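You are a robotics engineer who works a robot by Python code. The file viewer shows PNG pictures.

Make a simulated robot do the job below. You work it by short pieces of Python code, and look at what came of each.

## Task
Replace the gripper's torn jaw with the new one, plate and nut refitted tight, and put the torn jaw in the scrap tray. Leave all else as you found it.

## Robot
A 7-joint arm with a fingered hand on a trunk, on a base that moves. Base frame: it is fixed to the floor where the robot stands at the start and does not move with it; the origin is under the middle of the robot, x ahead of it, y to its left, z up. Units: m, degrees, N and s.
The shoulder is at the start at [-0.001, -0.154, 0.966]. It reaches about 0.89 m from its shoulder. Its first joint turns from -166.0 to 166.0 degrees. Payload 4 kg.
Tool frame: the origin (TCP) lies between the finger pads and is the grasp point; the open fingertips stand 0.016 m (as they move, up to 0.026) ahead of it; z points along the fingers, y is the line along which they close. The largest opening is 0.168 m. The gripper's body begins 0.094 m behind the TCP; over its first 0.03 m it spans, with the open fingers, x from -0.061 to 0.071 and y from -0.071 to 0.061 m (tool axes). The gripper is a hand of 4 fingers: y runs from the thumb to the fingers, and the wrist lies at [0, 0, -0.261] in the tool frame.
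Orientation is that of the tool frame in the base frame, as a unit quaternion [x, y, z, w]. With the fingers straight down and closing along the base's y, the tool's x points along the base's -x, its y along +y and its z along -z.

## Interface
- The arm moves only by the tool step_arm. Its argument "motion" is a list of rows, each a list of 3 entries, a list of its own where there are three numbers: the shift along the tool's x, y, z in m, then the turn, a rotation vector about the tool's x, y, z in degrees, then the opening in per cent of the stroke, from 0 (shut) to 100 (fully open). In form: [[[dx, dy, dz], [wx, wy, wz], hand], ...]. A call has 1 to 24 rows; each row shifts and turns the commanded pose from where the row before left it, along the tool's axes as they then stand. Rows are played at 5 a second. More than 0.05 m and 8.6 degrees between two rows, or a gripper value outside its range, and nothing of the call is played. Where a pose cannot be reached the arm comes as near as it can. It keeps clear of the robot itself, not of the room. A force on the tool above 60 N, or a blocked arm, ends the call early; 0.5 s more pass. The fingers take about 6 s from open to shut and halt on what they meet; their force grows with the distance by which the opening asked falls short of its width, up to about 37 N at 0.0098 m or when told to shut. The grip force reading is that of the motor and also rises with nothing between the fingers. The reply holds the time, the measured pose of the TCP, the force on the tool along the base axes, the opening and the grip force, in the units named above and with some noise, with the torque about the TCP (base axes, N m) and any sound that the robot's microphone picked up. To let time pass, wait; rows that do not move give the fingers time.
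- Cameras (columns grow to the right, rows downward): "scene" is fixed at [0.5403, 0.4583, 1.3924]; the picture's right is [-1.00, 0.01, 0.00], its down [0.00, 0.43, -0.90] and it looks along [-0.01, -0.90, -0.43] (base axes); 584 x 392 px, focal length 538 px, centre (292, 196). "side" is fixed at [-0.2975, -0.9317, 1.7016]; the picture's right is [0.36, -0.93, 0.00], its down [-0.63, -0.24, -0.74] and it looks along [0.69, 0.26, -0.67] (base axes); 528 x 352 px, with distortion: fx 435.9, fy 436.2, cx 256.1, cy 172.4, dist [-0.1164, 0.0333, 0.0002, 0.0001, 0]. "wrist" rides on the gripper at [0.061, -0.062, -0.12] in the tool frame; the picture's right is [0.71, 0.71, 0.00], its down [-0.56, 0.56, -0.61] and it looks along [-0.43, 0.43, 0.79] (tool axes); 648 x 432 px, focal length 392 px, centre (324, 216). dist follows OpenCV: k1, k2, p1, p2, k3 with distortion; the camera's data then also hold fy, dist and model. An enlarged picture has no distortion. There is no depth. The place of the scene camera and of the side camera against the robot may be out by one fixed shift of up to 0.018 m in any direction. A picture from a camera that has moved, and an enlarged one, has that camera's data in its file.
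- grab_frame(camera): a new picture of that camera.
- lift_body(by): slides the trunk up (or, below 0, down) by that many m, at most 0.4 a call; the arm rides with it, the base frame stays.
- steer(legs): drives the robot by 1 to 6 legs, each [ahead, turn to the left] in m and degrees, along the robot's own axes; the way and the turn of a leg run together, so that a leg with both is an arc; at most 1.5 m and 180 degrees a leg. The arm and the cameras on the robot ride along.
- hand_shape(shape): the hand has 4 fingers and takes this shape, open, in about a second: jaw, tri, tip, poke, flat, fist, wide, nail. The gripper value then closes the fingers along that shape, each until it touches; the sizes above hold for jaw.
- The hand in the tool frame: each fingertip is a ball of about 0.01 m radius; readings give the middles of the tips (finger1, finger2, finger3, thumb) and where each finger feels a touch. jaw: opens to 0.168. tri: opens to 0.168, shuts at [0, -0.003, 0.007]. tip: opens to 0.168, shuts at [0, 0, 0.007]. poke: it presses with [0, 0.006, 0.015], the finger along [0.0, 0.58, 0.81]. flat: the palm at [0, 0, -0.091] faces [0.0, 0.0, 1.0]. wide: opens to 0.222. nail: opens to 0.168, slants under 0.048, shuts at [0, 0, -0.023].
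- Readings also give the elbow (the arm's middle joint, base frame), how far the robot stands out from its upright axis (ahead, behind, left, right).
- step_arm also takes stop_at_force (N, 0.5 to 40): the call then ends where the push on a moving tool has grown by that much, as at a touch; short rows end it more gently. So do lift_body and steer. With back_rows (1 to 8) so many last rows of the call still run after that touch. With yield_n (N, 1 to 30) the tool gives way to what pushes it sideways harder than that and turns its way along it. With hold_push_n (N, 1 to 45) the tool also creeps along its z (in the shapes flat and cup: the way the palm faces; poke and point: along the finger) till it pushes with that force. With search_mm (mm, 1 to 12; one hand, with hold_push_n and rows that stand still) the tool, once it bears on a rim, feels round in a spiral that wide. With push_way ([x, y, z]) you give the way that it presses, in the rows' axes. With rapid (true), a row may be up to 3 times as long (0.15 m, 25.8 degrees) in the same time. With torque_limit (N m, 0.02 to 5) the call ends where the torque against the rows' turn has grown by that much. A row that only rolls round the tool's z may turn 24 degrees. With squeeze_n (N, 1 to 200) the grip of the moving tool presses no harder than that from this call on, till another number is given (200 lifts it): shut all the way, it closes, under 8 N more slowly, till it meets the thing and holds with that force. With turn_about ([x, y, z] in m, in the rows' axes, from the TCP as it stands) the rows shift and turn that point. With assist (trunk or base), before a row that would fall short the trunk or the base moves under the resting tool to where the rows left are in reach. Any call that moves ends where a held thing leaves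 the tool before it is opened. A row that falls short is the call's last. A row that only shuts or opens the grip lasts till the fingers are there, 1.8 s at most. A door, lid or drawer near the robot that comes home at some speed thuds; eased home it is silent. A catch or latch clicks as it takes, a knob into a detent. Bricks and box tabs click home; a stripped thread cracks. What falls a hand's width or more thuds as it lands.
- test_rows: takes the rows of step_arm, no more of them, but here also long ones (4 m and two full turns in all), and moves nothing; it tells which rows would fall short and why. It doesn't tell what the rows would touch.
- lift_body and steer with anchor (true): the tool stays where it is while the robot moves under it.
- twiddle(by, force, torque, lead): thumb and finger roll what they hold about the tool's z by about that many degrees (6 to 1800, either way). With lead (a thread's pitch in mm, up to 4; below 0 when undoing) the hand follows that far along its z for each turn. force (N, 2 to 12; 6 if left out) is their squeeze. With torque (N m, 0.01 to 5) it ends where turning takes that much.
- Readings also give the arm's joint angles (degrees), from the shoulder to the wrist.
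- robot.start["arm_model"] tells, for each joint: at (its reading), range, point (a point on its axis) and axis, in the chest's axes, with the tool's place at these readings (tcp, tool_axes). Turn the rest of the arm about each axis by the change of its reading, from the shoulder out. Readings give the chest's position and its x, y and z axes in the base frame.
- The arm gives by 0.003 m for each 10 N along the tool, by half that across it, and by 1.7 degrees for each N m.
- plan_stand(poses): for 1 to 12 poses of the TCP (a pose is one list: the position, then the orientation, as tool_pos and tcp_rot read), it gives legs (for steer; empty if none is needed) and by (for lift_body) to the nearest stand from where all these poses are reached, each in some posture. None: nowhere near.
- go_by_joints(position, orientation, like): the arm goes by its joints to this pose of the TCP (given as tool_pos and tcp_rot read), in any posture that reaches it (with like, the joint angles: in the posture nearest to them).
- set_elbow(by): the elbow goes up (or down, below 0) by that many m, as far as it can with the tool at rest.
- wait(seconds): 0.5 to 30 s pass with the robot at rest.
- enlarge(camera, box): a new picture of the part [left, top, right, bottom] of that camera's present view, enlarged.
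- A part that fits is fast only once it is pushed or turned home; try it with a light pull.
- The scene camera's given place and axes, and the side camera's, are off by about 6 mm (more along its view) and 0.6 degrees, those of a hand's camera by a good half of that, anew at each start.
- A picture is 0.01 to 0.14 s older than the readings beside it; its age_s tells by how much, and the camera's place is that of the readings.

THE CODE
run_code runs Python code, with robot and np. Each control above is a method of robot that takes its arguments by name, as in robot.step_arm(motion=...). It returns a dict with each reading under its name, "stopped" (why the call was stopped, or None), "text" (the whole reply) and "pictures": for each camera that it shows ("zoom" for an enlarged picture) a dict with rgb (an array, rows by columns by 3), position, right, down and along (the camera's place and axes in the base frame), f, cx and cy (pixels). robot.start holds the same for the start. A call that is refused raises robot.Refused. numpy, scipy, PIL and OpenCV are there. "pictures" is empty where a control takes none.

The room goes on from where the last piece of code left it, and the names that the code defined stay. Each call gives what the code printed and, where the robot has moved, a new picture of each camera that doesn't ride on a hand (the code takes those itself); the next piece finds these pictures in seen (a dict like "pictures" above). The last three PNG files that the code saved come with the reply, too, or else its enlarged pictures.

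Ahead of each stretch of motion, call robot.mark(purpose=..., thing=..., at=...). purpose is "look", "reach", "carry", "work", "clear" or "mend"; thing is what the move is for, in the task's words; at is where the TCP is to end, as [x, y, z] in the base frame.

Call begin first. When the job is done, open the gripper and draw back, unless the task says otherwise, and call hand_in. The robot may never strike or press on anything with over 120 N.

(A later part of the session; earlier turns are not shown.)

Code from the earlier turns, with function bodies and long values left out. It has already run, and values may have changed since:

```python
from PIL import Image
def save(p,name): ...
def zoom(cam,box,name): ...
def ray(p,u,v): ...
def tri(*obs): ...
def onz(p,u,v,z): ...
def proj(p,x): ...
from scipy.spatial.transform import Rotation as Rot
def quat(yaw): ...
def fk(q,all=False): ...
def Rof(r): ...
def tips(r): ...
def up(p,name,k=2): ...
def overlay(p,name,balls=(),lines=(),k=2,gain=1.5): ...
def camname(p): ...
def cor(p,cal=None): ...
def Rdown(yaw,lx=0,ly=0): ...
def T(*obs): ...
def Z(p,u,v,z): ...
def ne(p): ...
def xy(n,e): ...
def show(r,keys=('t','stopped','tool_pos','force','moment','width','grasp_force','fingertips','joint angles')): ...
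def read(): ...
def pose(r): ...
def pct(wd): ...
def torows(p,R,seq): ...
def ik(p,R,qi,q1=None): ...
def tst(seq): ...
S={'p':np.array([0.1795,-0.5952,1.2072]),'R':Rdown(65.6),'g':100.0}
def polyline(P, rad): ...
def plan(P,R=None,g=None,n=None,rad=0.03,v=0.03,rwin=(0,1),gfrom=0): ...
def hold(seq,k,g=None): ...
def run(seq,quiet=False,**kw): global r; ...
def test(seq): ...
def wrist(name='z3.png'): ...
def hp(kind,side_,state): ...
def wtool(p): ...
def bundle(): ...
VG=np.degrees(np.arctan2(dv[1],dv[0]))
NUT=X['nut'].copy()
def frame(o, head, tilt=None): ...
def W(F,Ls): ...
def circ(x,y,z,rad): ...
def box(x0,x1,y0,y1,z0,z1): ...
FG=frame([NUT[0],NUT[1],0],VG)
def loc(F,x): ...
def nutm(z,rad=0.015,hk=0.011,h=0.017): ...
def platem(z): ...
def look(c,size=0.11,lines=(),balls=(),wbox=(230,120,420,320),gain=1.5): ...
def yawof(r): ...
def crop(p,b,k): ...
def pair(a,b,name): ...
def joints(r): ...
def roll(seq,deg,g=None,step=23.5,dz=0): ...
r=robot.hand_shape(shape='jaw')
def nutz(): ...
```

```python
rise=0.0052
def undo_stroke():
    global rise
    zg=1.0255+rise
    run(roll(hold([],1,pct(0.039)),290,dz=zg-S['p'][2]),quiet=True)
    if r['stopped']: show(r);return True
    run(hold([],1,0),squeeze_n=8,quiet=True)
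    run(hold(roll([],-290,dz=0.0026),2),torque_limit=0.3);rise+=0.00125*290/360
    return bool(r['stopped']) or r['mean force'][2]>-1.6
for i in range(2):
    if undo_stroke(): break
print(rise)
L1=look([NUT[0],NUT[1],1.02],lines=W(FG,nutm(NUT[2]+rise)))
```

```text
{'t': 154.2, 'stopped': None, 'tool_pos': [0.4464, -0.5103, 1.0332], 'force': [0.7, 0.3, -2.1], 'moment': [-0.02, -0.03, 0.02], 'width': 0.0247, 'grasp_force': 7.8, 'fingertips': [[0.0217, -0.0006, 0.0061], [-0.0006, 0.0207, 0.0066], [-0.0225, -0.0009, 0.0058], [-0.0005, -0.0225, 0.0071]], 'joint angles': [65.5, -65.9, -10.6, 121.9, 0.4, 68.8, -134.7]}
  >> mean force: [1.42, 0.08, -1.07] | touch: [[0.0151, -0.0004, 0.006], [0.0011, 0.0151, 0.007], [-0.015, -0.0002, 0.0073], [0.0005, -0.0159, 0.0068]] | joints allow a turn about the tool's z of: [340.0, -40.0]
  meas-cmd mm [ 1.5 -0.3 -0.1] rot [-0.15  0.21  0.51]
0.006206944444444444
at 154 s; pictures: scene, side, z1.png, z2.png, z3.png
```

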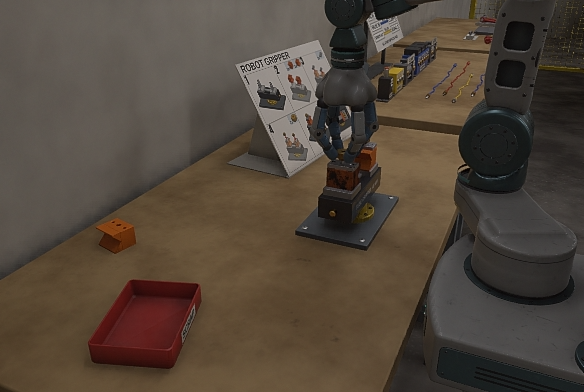

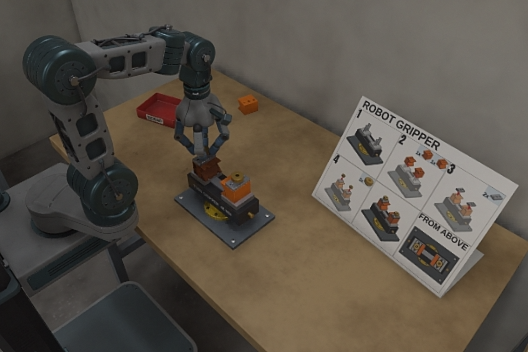

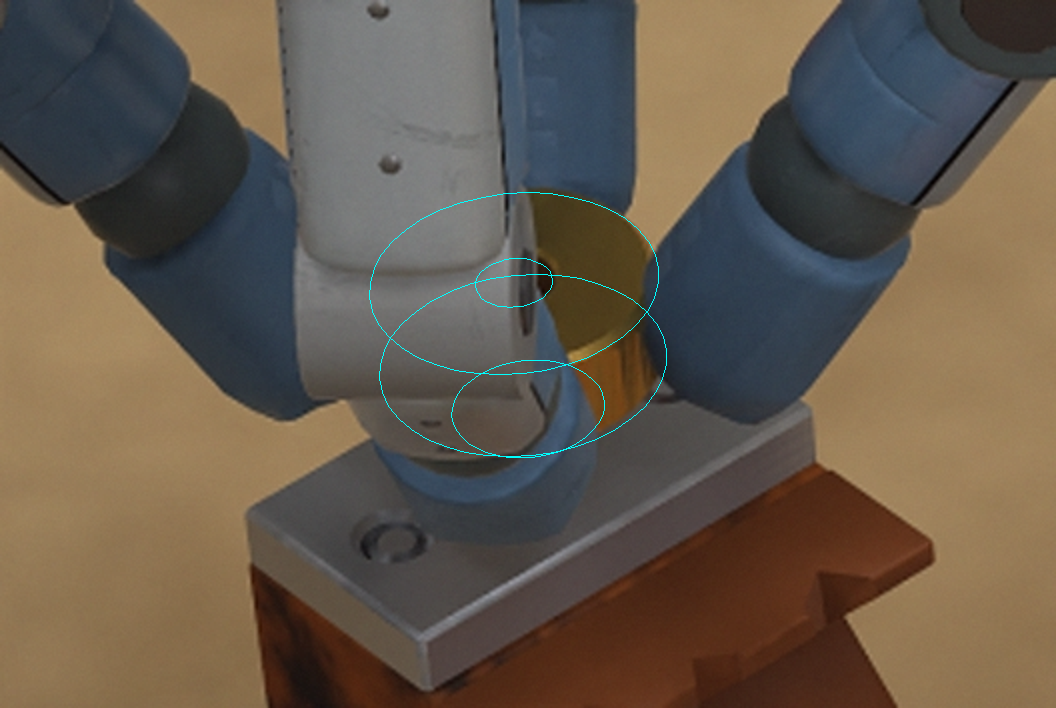

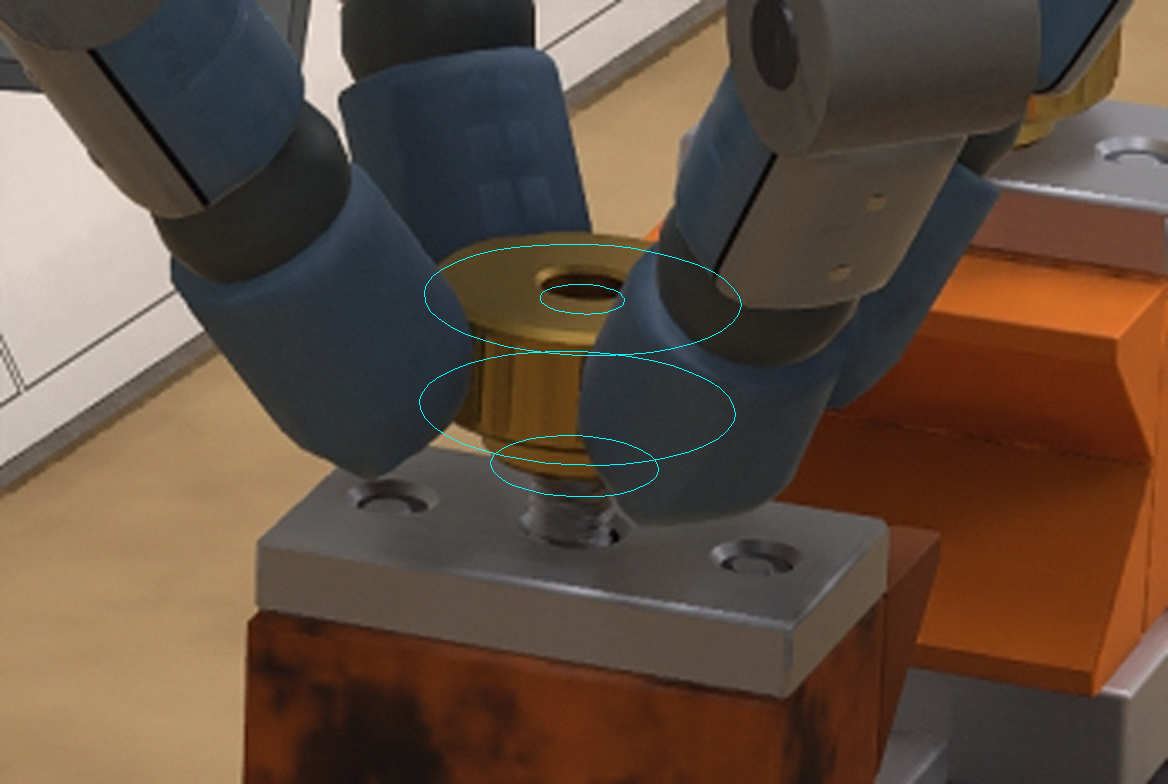

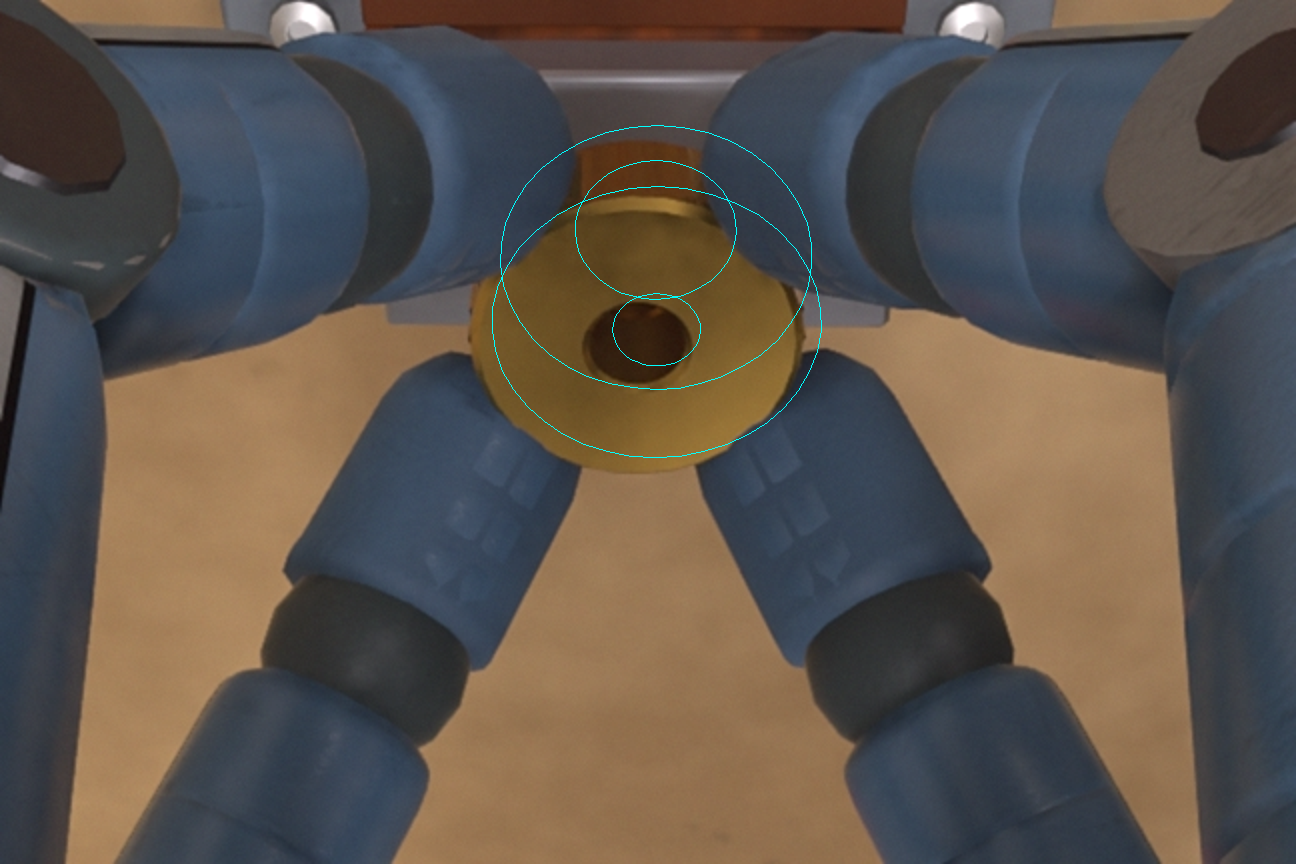

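```python
TZ=0.8594
PN=xy(0.30,-0.20);print(PN)
YG=VG+90
# nut bottom is ~0.0197 under the TCP
robot.mark(purpose='carry',thing='nut to the bench',at=[float(PN[0]),float(PN[1]),TZ+0.0197])
run(plan([S['p']+[0,0,0.010]],n=3),stop_at_force=4)
if not r['stopped']:
    seq=plan([S['p']+[0,0,0.025],[PN[0]-0.015,PN[1]-0.015,1.03],[PN[0],PN[1],0.94],[PN[0],PN[1],TZ+0.032]],Rdown(40),rad=[(0.02,0.06),0.06,0.04],v=0.032,rwin=(0.02,0.95))
    print(len(seq),test(seq));run(seq)
    Fn=frame([PN[0],PN[1],0],VG)
    L1=look([PN[0],PN[1],TZ+0.02],lines=W(Fn,nutm(S['p'][2]-0.0027)))
```

```text
[ 0.6126 -0.3831]
{'t': 155.3, 'stopped': None, 'tool_pos': [0.4455, -0.5114, 1.0443], 'force': [0.2, -0.2, -1.0], 'moment': [0.0, 0.04, 0.01], 'width': 0.0247, 'grasp_force': 7.7, 'fingertips': [[0.0217, -0.0006, 0.0061], [-0.0006, 0.0207, 0.0066], [-0.0225, -0.0009, 0.0058], [-0.0005, -0.0225, 0.0071]], 'joint angles': [65.2, -65.5, -11.3, 120.3, 0.5, 71.1, -134.7]}
  >> touch: [[0.0147, 0.0002, 0.0064], [-0.0005, 0.0151, 0.0072], [-0.0152, -0.0001, 0.006], [0.0, -0.0146, 0.0066]] | joints allow a turn about the tool's z of: [340.0, -40.0]
  meas-cmd mm [ 0.6 -1.4  1. ] rot [-0.02  0.11  0.15]
15 every row is in reach
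{'t': 158.8, 'stopped': None, 'tool_pos': [0.6107, -0.3824, 0.891], 'force': [-0.6, -0.7, -0.5], 'moment': [0.01, -0.01, 0.01], 'width': 0.0247, 'grasp_force': 7.7, 'fingertips': [[0.0217, -0.0006, 0.0061], [0.0006, 0.0206, 0.0066], [-0.0225, -0.0009, 0.0058], [-0.0005, -0.0225, 0.0071]], 'joint angles': [38.6, -63.2, 17.9, 119.5, 0.3, 42.9, -40.5]}
  >> touch: [[0.0147, -0.0004, 0.0058], [-0.0002, 0.0152, 0.0081], [-0.0153, -0.0007, 0.0062], [0.0013, -0.0152, 0.0074]] | joints allow a turn about the tool's z of: [220.0, -130.0]
  meas-cmd mm [-1.9  0.7 -0.4] rot [-0.31  0.15  0.46]
at 159 s; pictures: scene, side, z1.png, z2.png, z3.png
```

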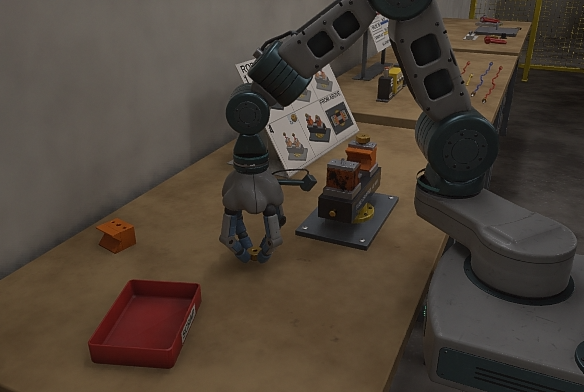

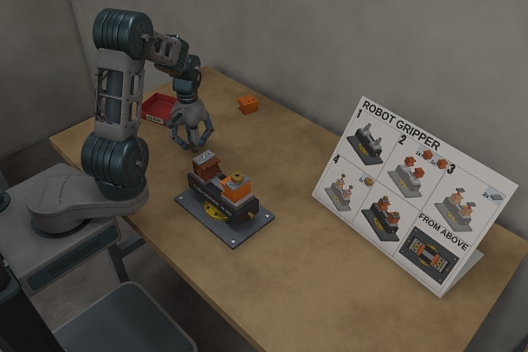

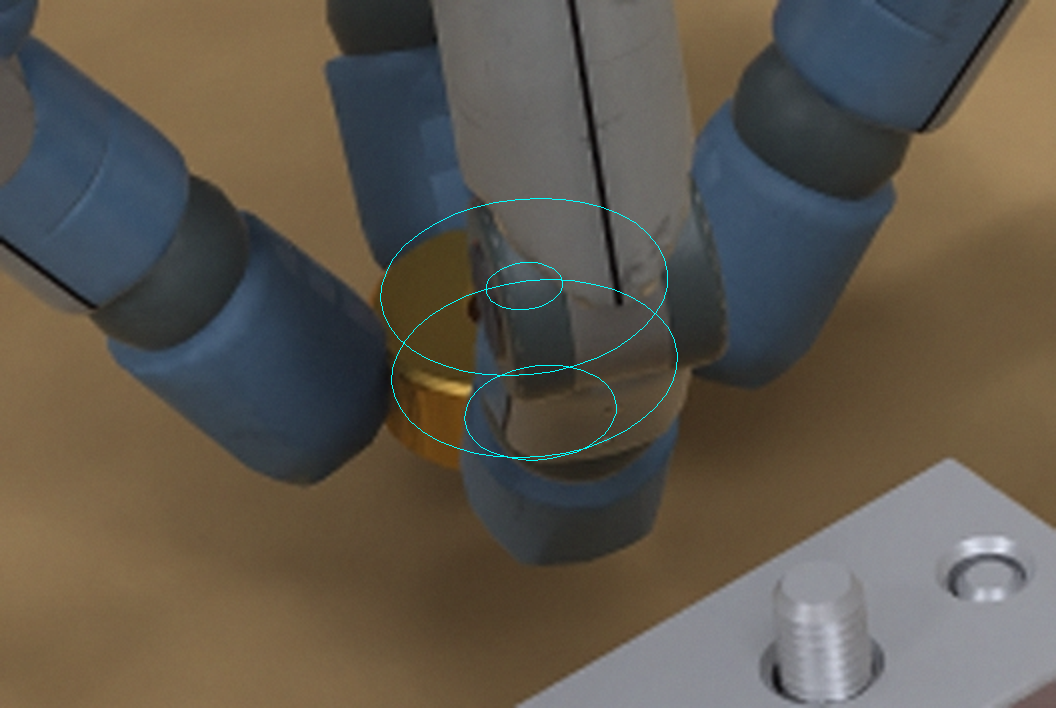

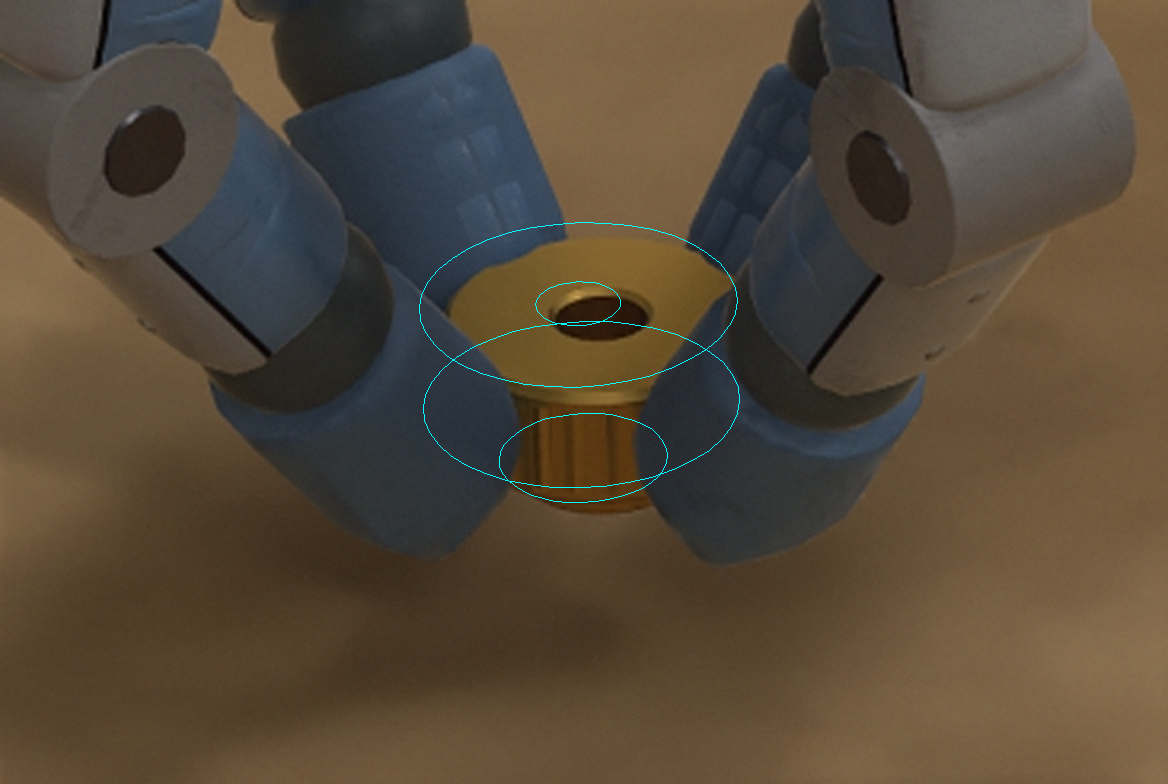

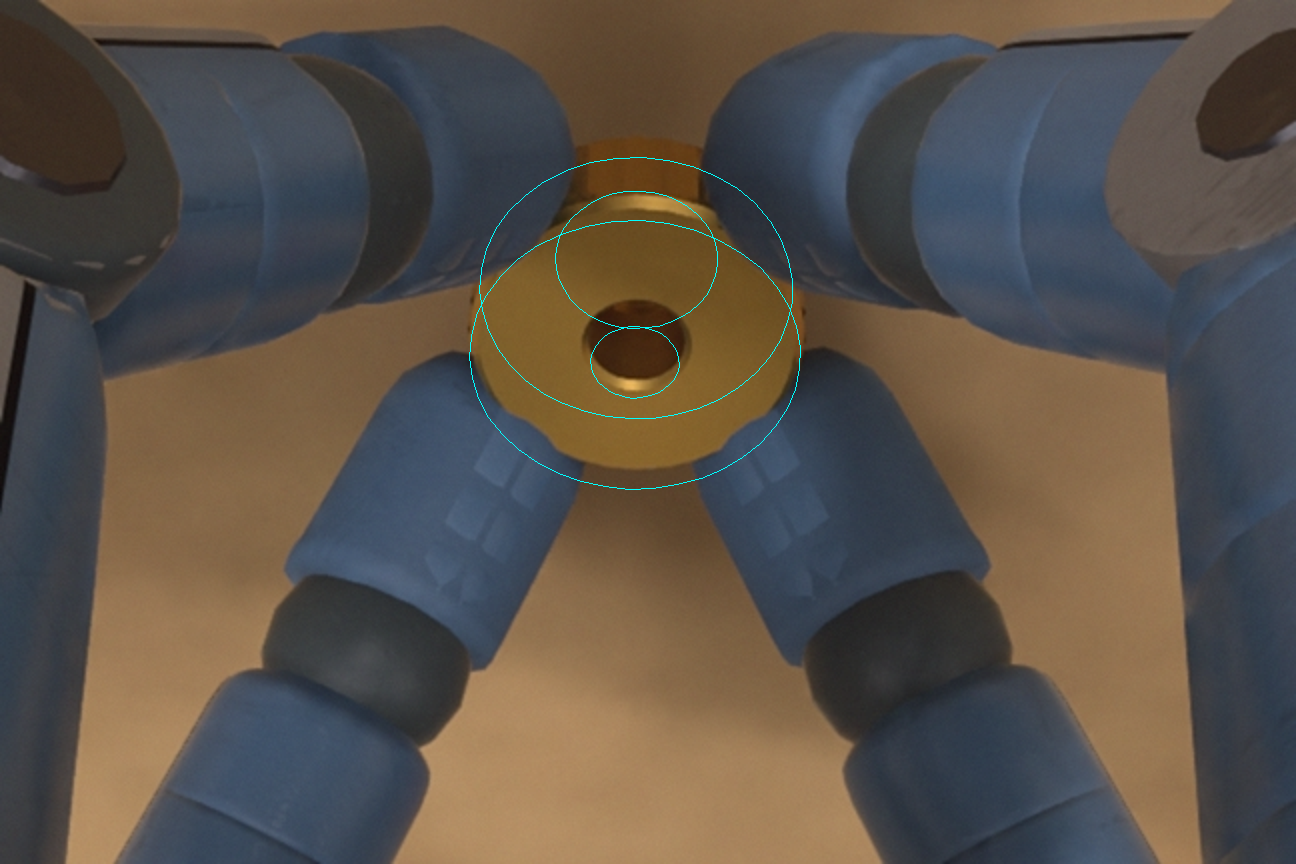

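```python
def sync(k=0.5):
    p,R=pose(r);S['p']=S['p']+k*(p-S['p']);S['R']=Rot.from_rotvec(k*(R*S['R'].inv()).as_rotvec())*S['R']
sync(0.8)
def line(to,step,R=None,g=None):
    to=np.array(to,float);n=max(1,int(np.ceil(np.linalg.norm(to-S['p'])/step)));R=S['R'] if R is None else R;rv=(S['R'].inv()*R).as_rotvec()
    return [(S['p']+(to-S['p'])*k/n,S['R']*Rot.from_rotvec(rv*k/n),S['g'] if g is None else g) for k in range(1,n+1)]
run(line([*S['p'][:2],TZ+0.017],0.002,Rdown(40)),stop_at_force=2.0)
Lp=look([NUT[0],NUT[1],1.005],lines=W(FG,platem(1.0061)+[circ(0,0,1.016,0.003)]))
```

```text
{'t': 161.0, 'stopped': "stopped in row 8: the force on the tool changed by as much as was asked; the commanded pose now lies on the row's line, as far along as the tool got", 'tool_pos': [0.6127, -0.383, 0.8791], 'force': [-0.1, -0.2, -0.1], 'moment': [-0.01, 0.01, -0.01], 'width': 0.0248, 'grasp_force': 8.1, 'fingertips': [[0.0217, -0.0006, 0.0061], [-0.0006, 0.0213, 0.0061], [-0.0225, -0.0009, 0.0058], [-0.0005, -0.0225, 0.0071]], 'joint angles': [38.5, -63.0, 19.7, 120.0, 0.3, 40.6, -40.1]}
  >> touch: [[0.0151, -0.0002, 0.0065], [-0.0006, 0.0154, 0.0061], [-0.0148, 0.0001, 0.006], [-0.0003, -0.0144, 0.0077]] | joints allow a turn about the tool's z of: [220.0, -130.0] | stopped in row 8: the force on the tool changed by as much as was asked; the commanded pose now lies on the row's line, as far along as the tool got
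  meas-cmd mm [0. 0. 0.] rot [-0.11  0.3  -0.05]
at 161 s; pictures: scene, side, z1.png, z2.png, z3.png
```

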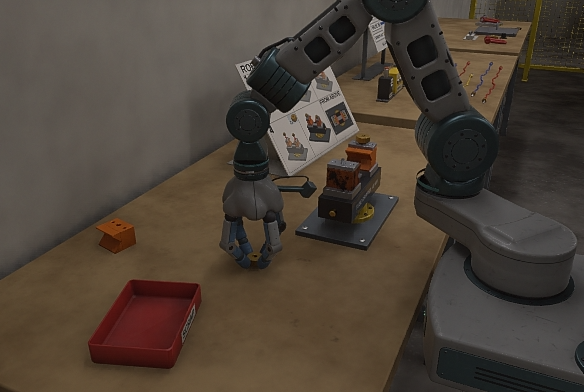

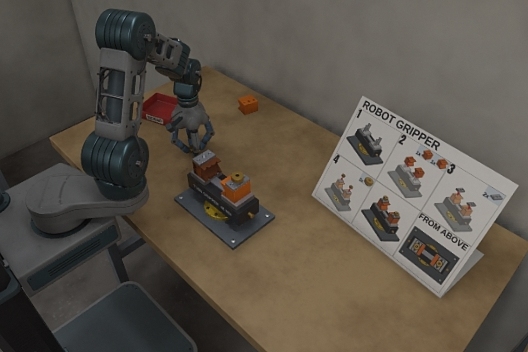

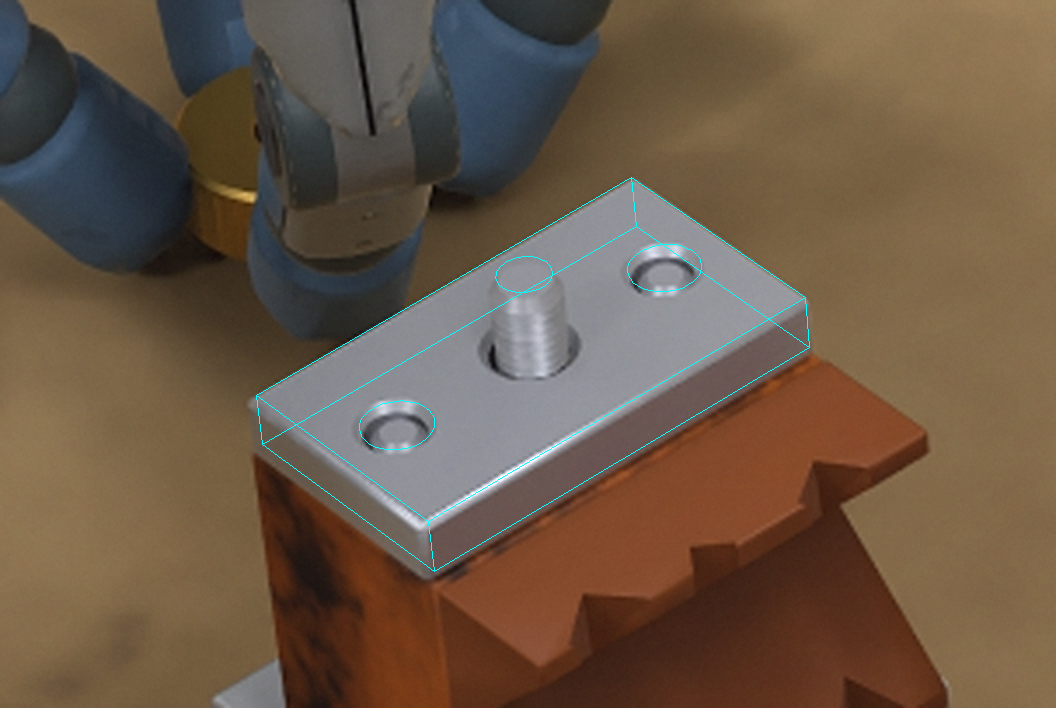

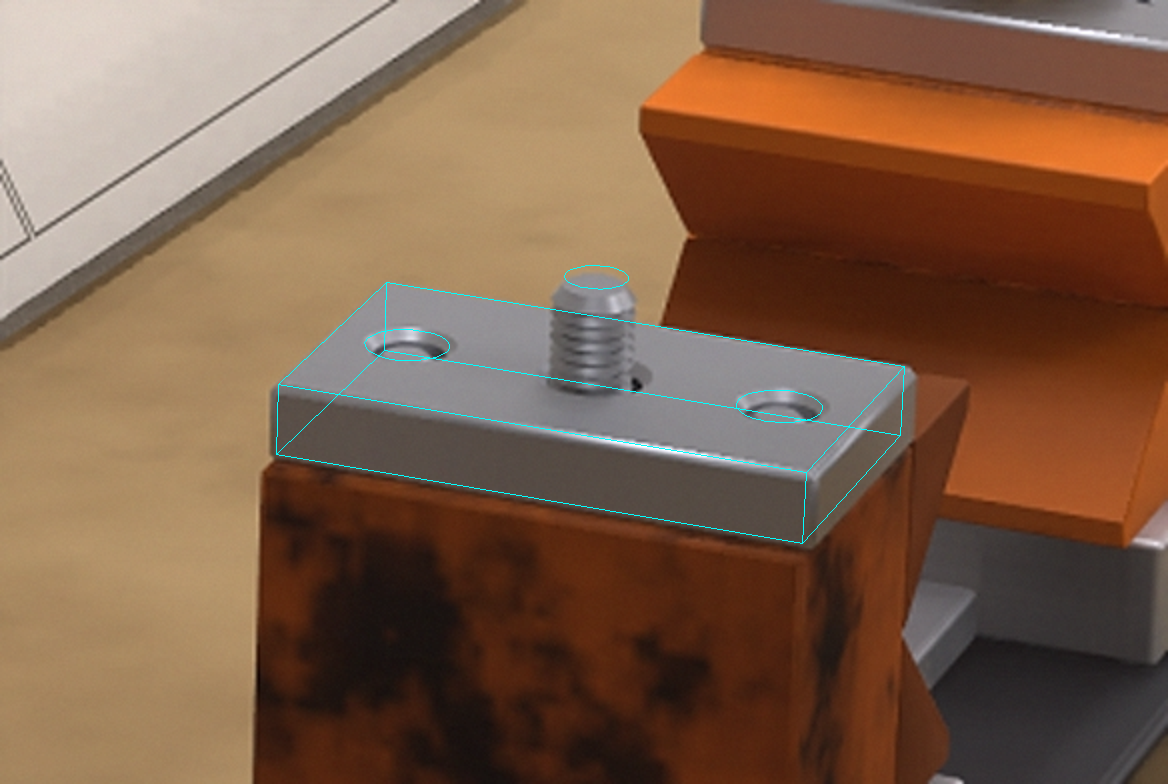

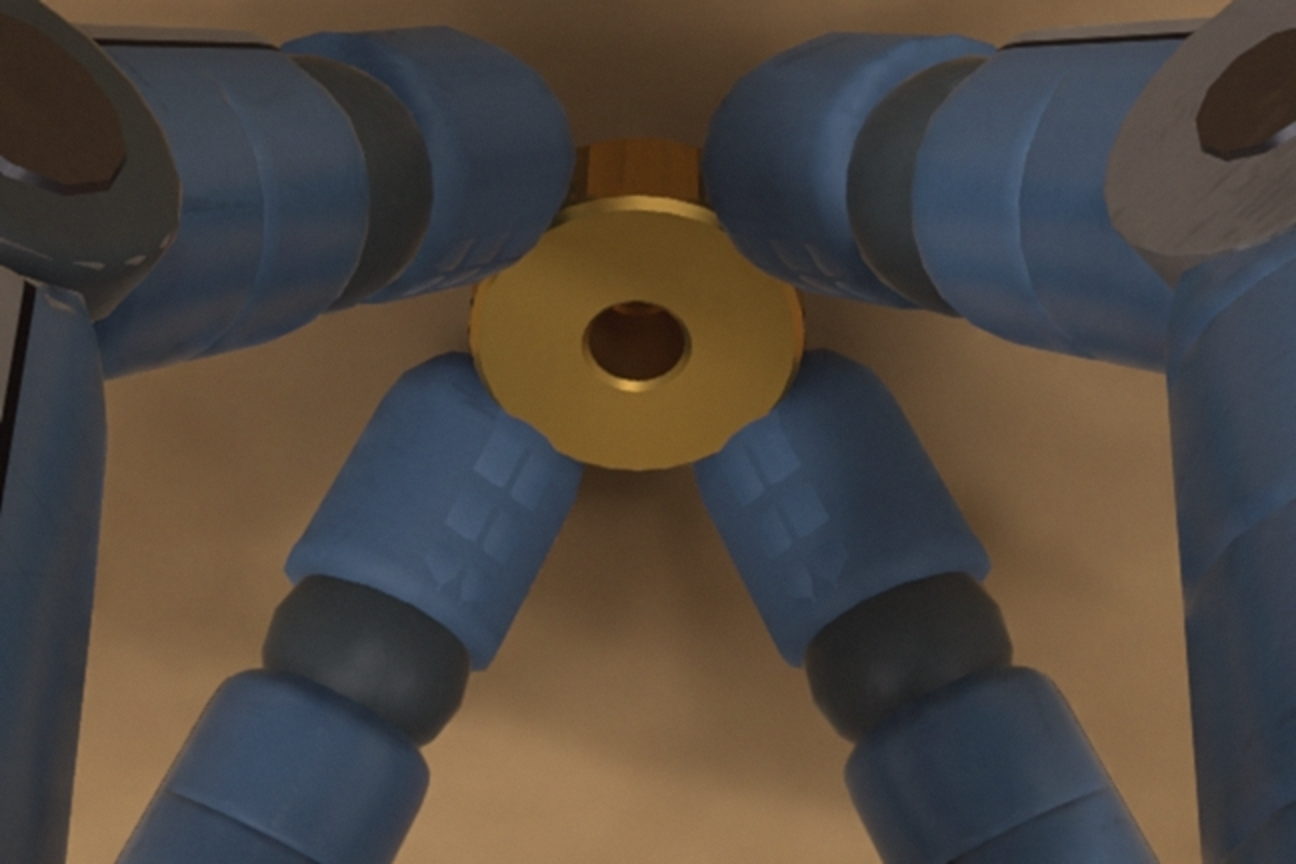

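```python
ZNUT_BENCH=r['tool_pos'][2]
S['p']=np.array([PN[0],PN[1],0.8791]);S['R']=Rot.from_rotvec(0.6*(pose(r)[1]*S['R'].inv()).as_rotvec())*S['R']
STUD=T((Lp[0],524/2,277/2),(Lp[1],594/2,280/2));print('stud',STUD)
robot.mark(purpose='clear',thing='nut',at=[float(PN[0]),float(PN[1]),0.92])
run(hold([],1,pct(0.040)),quiet=True)
RP=Rdown(YG,0,-6)
def tcp_for(c,R): return np.array(c,float)-R.apply([0,0,0.0067])
PP=tcp_for([NUT[0],NUT[1],1.0050],RP)
robot.mark(purpose='reach',thing='plate',at=[float(v) for v in PP])
seq=plan([[PN[0],PN[1],0.95],[PN[0]-0.02,PN[1]-0.015,1.06],[PP[0]+0.004,PP[1]+0.003,1.06],PP+[0,0,0.018]],RP,pct(0.062),rad=[0.04,0.07,(0.06,0.025)],v=0.034,rwin=(0.08,0.95))
print(len(seq),test(seq));run(seq);sync()
Ln=look([PN[0],PN[1],TZ+0.01],lines=W(Fn,nutm(TZ+0.017)))
Image.open('z2.png').save('z0.png')
L1=look([NUT[0],NUT[1],1.01],size=0.13,lines=W(FG,platem(1.0061)),balls=[(t,0.0093) for t in tips(r)],wbox=(190,70,460,290))
overlay(cor(Ln[1]),'z1.png',lines=W(Fn,nutm(TZ+0.017)))
```

```text
stud (array([ 0.445 , -0.5099,  1.0157]), [0.0001, 0.0001])
16 every row is in reach
{'t': 165.6, 'stopped': None, 'tool_pos': [0.4433, -0.51, 1.0289], 'force': [-0.1, -0.2, 0.2], 'moment': [-0.03, 0.0, 0.01], 'width': 0.063, 'grasp_force': 0.0, 'fingertips': [[0.0395, 0.0008, 0.006], [-0.0002, 0.041, 0.0067], [-0.0397, 0.0004, 0.0057], [-0.0007, -0.0394, 0.006]], 'joint angles': [52.3, -58.8, -17.9, 129.8, 15.1, 67.8, -6.8]}
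  >> joints allow a turn about the tool's z of: [200.0, -170.0]
  meas-cmd mm [-1.9 -0.7 -0.8] rot [ 0.21 -0.29 -0.21]
at 166 s; pictures: scene, side, z2.png, z3.png, z1.png
```

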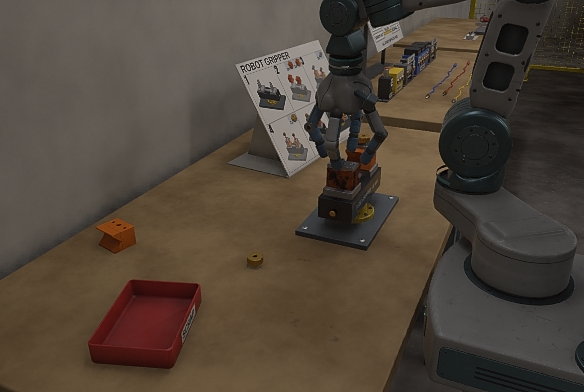

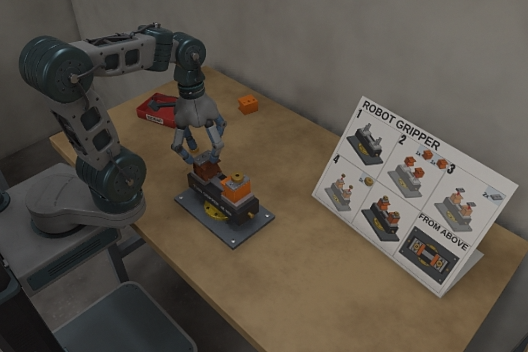

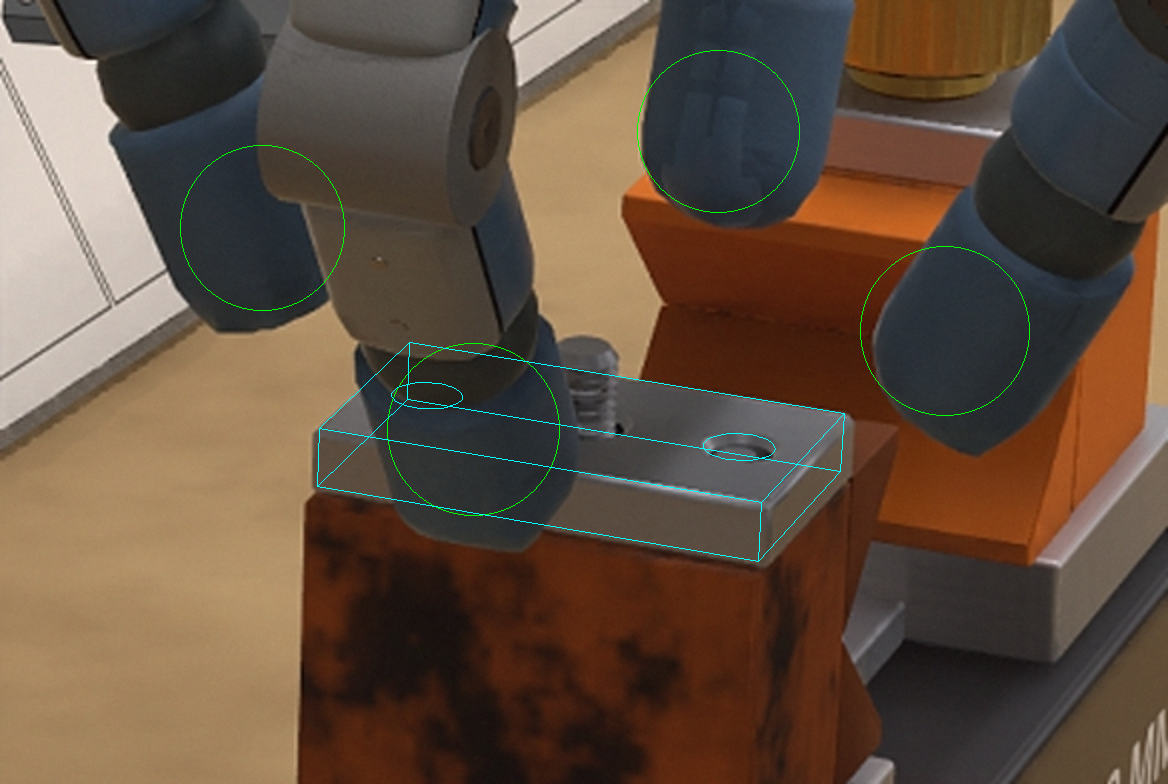

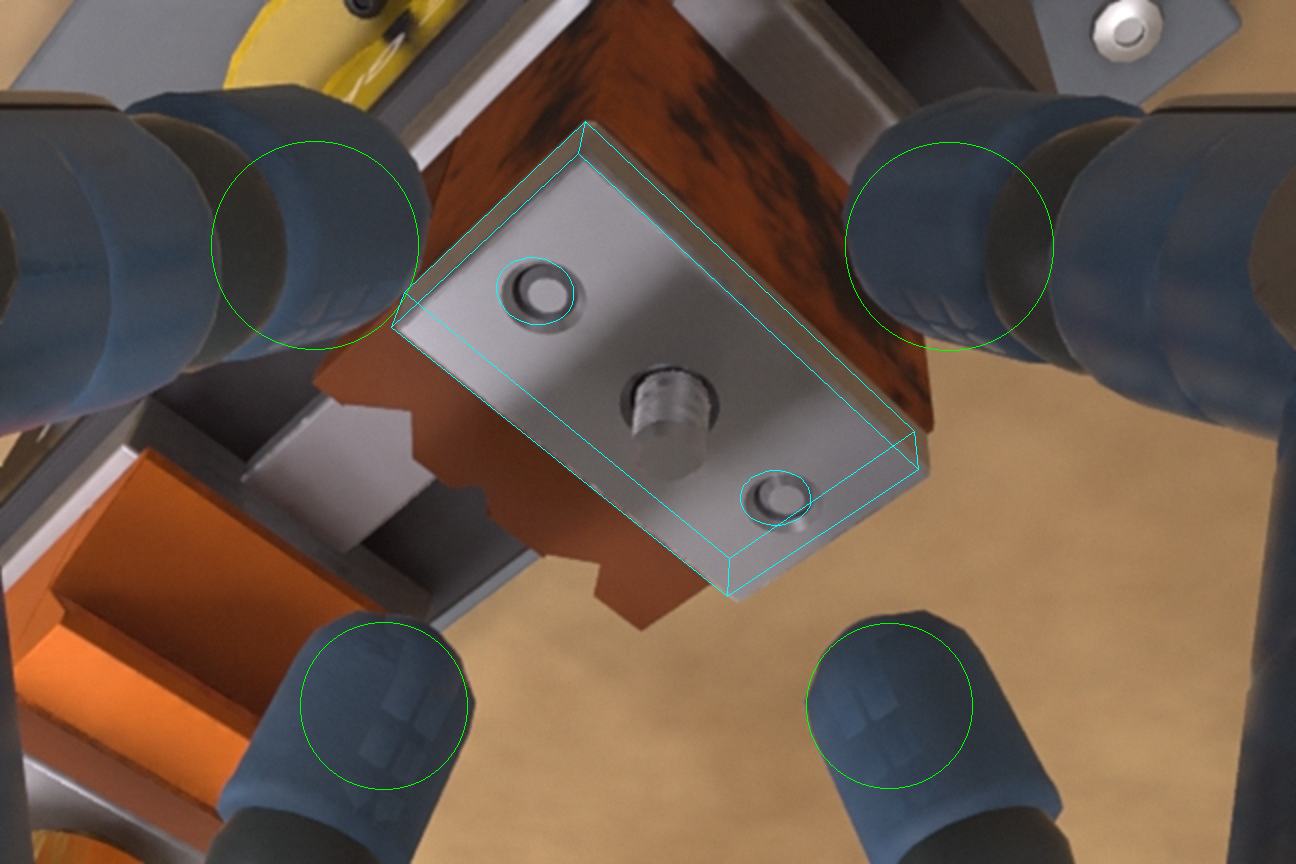

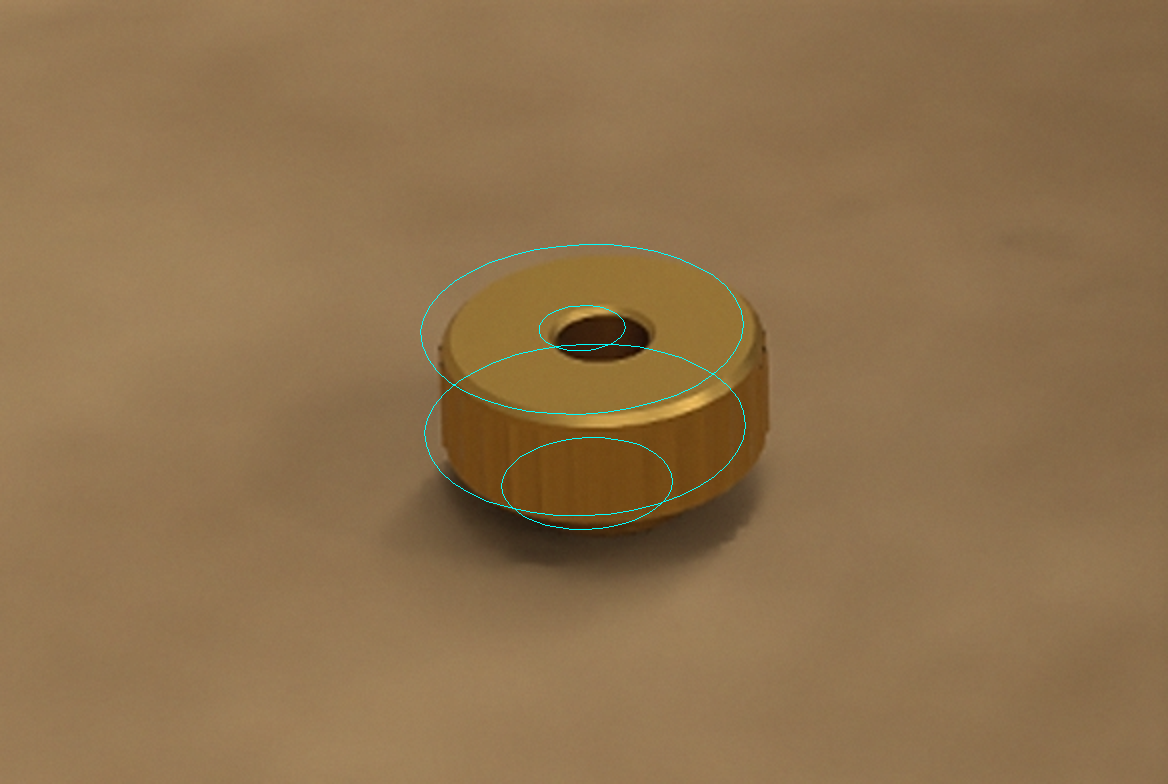

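```python
def handfix(p,obs):
    # xy error of the reading, from known points seen by the hand camera
    d=np.array([np.array(x)-Z(p,u/2,v/2,x[2]) for x,u,v in obs]);print('fix mm',(d*1000).round(1).tolist());return np.array(r['tool_pos'])+d.mean(0)
def G(x,y,z): return FG[0]+FG[1].apply([x,y,z])
pt=handfix(L1[2],[(G(0.0187,0,1.0061),543,296),(G(-0.0187,0,1.0061),784,502),(G(0,0,1.0061),669,405)])
print(pt,S['p']);S['p'][:2]=pt[:2]
run(line(PP,0.004,RP),stop_at_force=3)
if not r['stopped']:
    run(hold([],2,0),squeeze_n=8)
L1=look([NUT[0],NUT[1],1.005],size=0.13,lines=W(FG,platem(1.0061)),balls=[(t,0.0093) for t in tips(r)],wbox=(190,70,460,290));print([loc(FG,t) for t in tips(r)])
```

```text
fix mm [[-1.1, 0.3, 0.0], [-0.9, 0.0, 0.0], [-1.0, 0.3, 0.0]]
[ 0.4423 -0.5098  1.0289] [ 0.4442 -0.5097  1.0293]
{'t': 167.0, 'stopped': None, 'tool_pos': [0.4463, -0.5095, 1.0113], 'force': [-0.9, -0.1, -0.4], 'moment': [0.0, 0.01, -0.03], 'width': 0.063, 'grasp_force': 0.0, 'fingertips': [[0.0395, 0.0008, 0.006], [-0.0002, 0.041, 0.0067], [-0.0397, 0.0004, 0.0057], [-0.0007, -0.0394, 0.006]], 'joint angles': [51.9, -58.1, -16.3, 132.2, 13.0, 64.0, -5.0]}
  >> joints allow a turn about the tool's z of: [200.0, -170.0]
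  meas-cmd mm [ 1.1 -0.2 -0.4] rot [ 0.21 -0.29 -0.21]
{'t': 169.6, 'stopped': None, 'tool_pos': [0.4465, -0.5099, 1.0117], 'force': [0.5, -0.4, 0.8], 'moment': [-0.09, 0.03, -0.04], 'width': 0.0469, 'grasp_force': 7.4, 'fingertips': [[0.0209, -0.0002, 0.0055], [-0.0003, 0.0333, 0.0063], [-0.0321, 0.0, 0.006], [-0.0007, -0.0353, 0.0058]], 'joint angles': [51.7, -58.2, -16.0, 131.9, 13.8, 64.4, -5.3]}
  >> mean force: [0.22, -0.29, 0.36] | touch: [[0.0156, -0.0003, 0.01], [-0.0006, 0.0273, 0.0055], [-0.0328, -0.001, 0.017], [0.0002, -0.0268, 0.0061]] | joints allow a turn about the tool's z of: [200.0, -170.0]
  meas-cmd mm [ 1.3 -0.6  0. ] rot [ 0.06  0.15 -0.22]
[array([-0.0013, -0.021 ,  1.004 ]), array([-0.0347,  0.0003,  1.0054]), array([-0.0013,  0.0318,  1.0091]), array([0.0339, 0.0004, 1.0061])]
at 170 s; pictures: scene, side, z1.png, z2.png, z3.png
```

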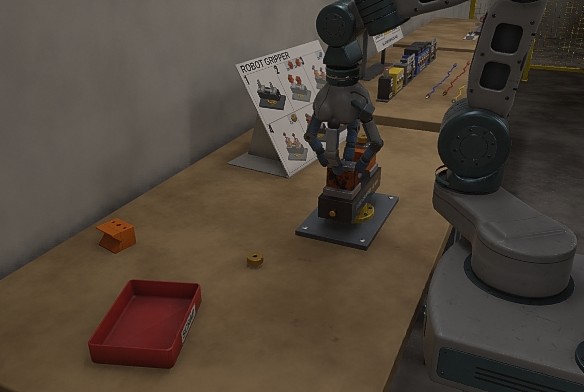

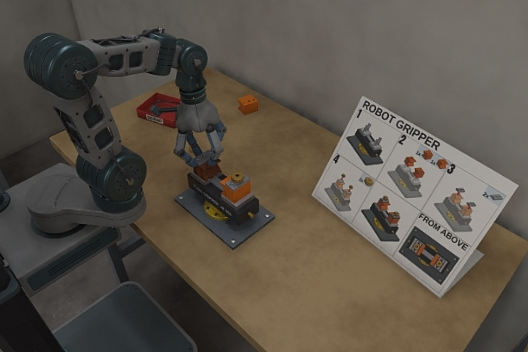

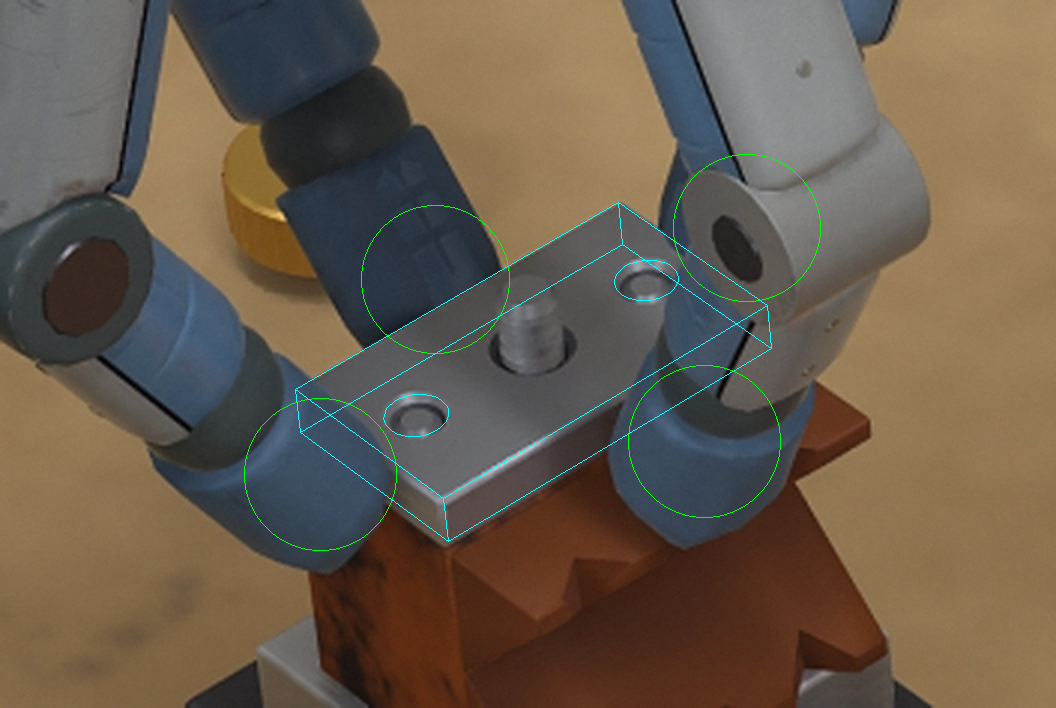

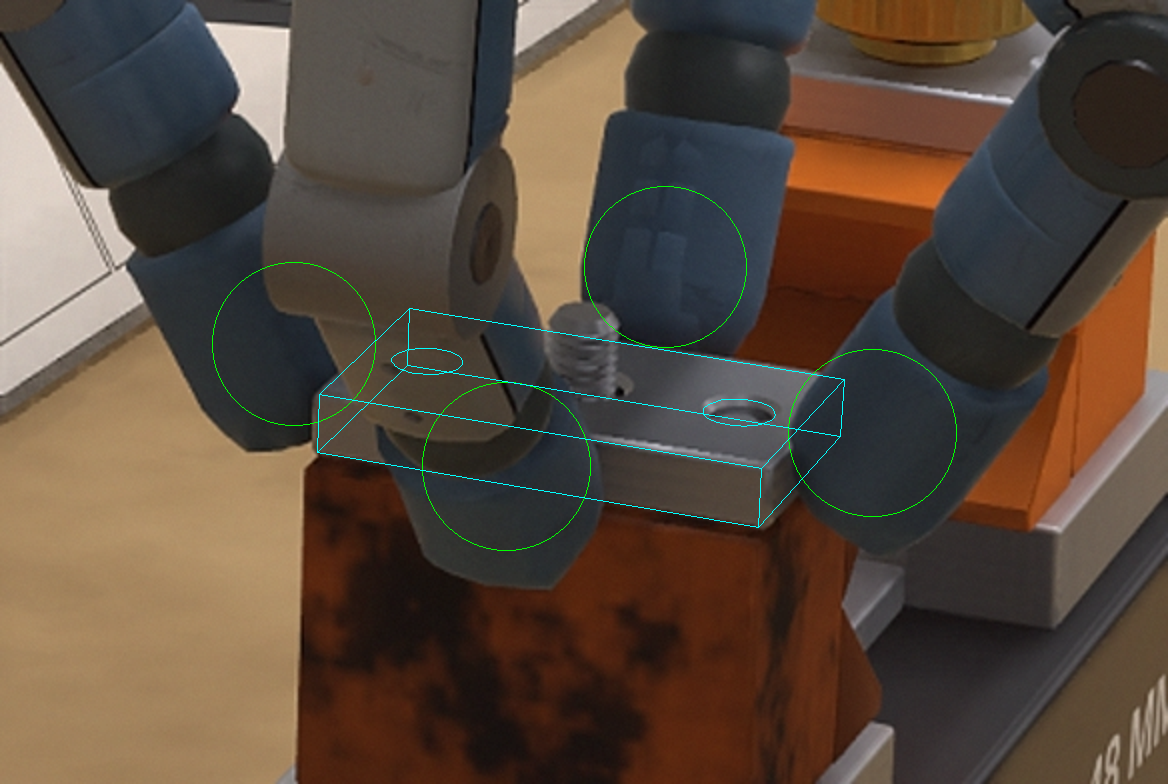

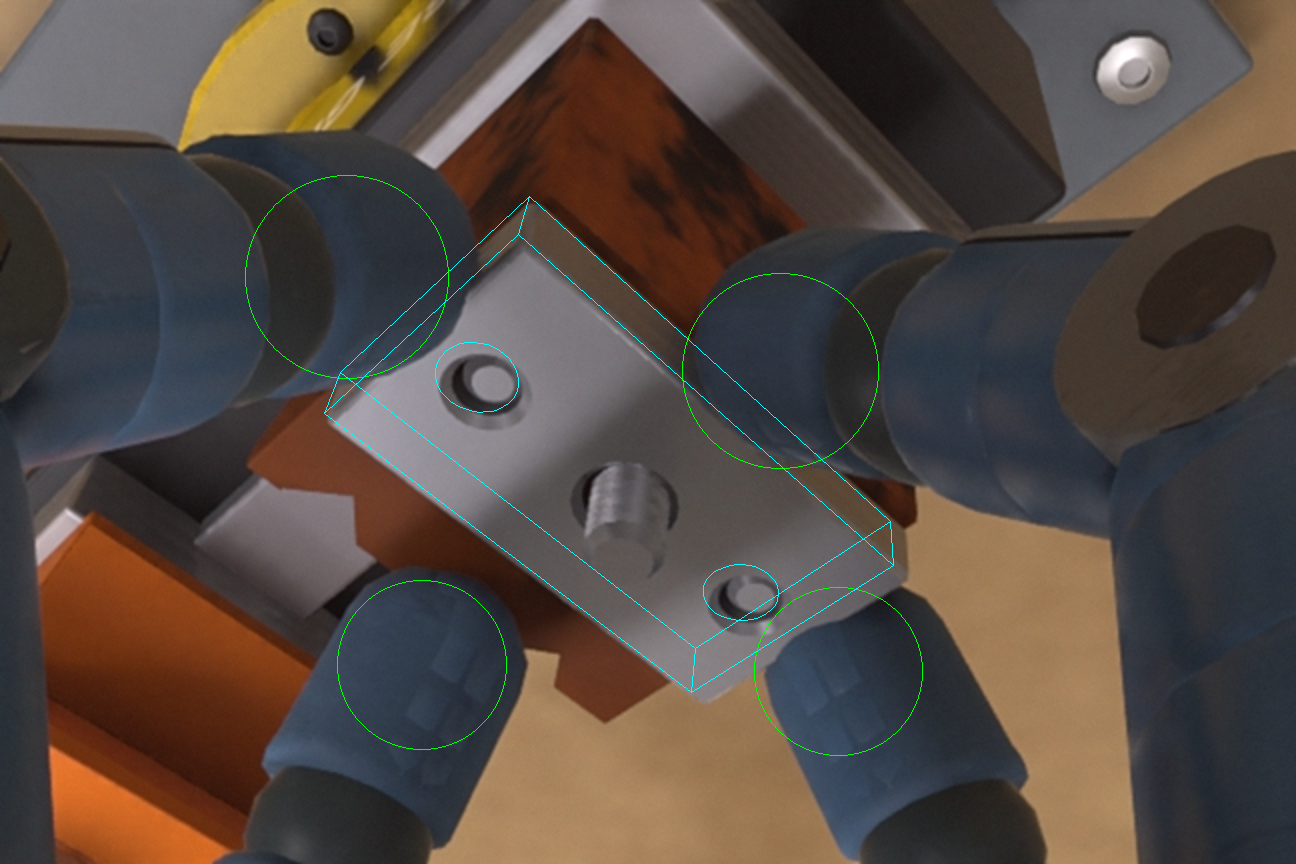

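```python
PNc=Z(Ln[1],602/2,335/2,TZ+0.017);print(PNc)
robot.mark(purpose='carry',thing='plate, off the stud and onto the laid-down nut',at=[float(PNc[0]),float(PNc[1]),TZ+0.030])
PPs=S['p'].copy()
run(hold(line(S['p']+[0,0,0.004],0.001),5),stop_at_force=6)
L1=look([NUT[0],NUT[1],1.005],size=0.13,lines=W(FG,platem(1.0101)),wbox=(190,70,460,290));print([loc(FG,t) for t in tips(r)])
```

```text
[ 0.6107 -0.3819  0.8764]
{'t': 171.8, 'stopped': None, 'tool_pos': [0.446, -0.5091, 1.013], 'force': [0.4, 1.3, -5.3], 'moment': [0.07, -0.01, -0.01], 'width': 0.0469, 'grasp_force': 7.9, 'fingertips': [[0.0209, -0.0002, 0.0055], [-0.0003, 0.0333, 0.0063], [-0.0308, 0.0001, 0.0062], [-0.0007, -0.0353, 0.0058]], 'joint angles': [51.8, -58.0, -16.1, 131.6, 13.5, 64.8, -5.4]}
  >> mean force: [1.07, 0.03, -4.13] | touch: [[0.0141, 0.0002, 0.0082], [0.0003, 0.0257, 0.006], [-0.0316, -0.0011, 0.0168], [0.0001, -0.0276, 0.0056]] | joints allow a turn about the tool's z of: [200.0, -170.0]
  meas-cmd mm [ 0.8  0.2 -2.7] rot [ 0.38  0.09 -0.13]
[array([-0.0005, -0.0215,  1.0055]), array([-0.0339, -0.0003,  1.0066]), array([-0.0007,  0.03  ,  1.0099]), array([ 0.0347, -0.0001,  1.0074])]
at 172 s; pictures: scene, side, z1.png, z2.png, z3.png
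```

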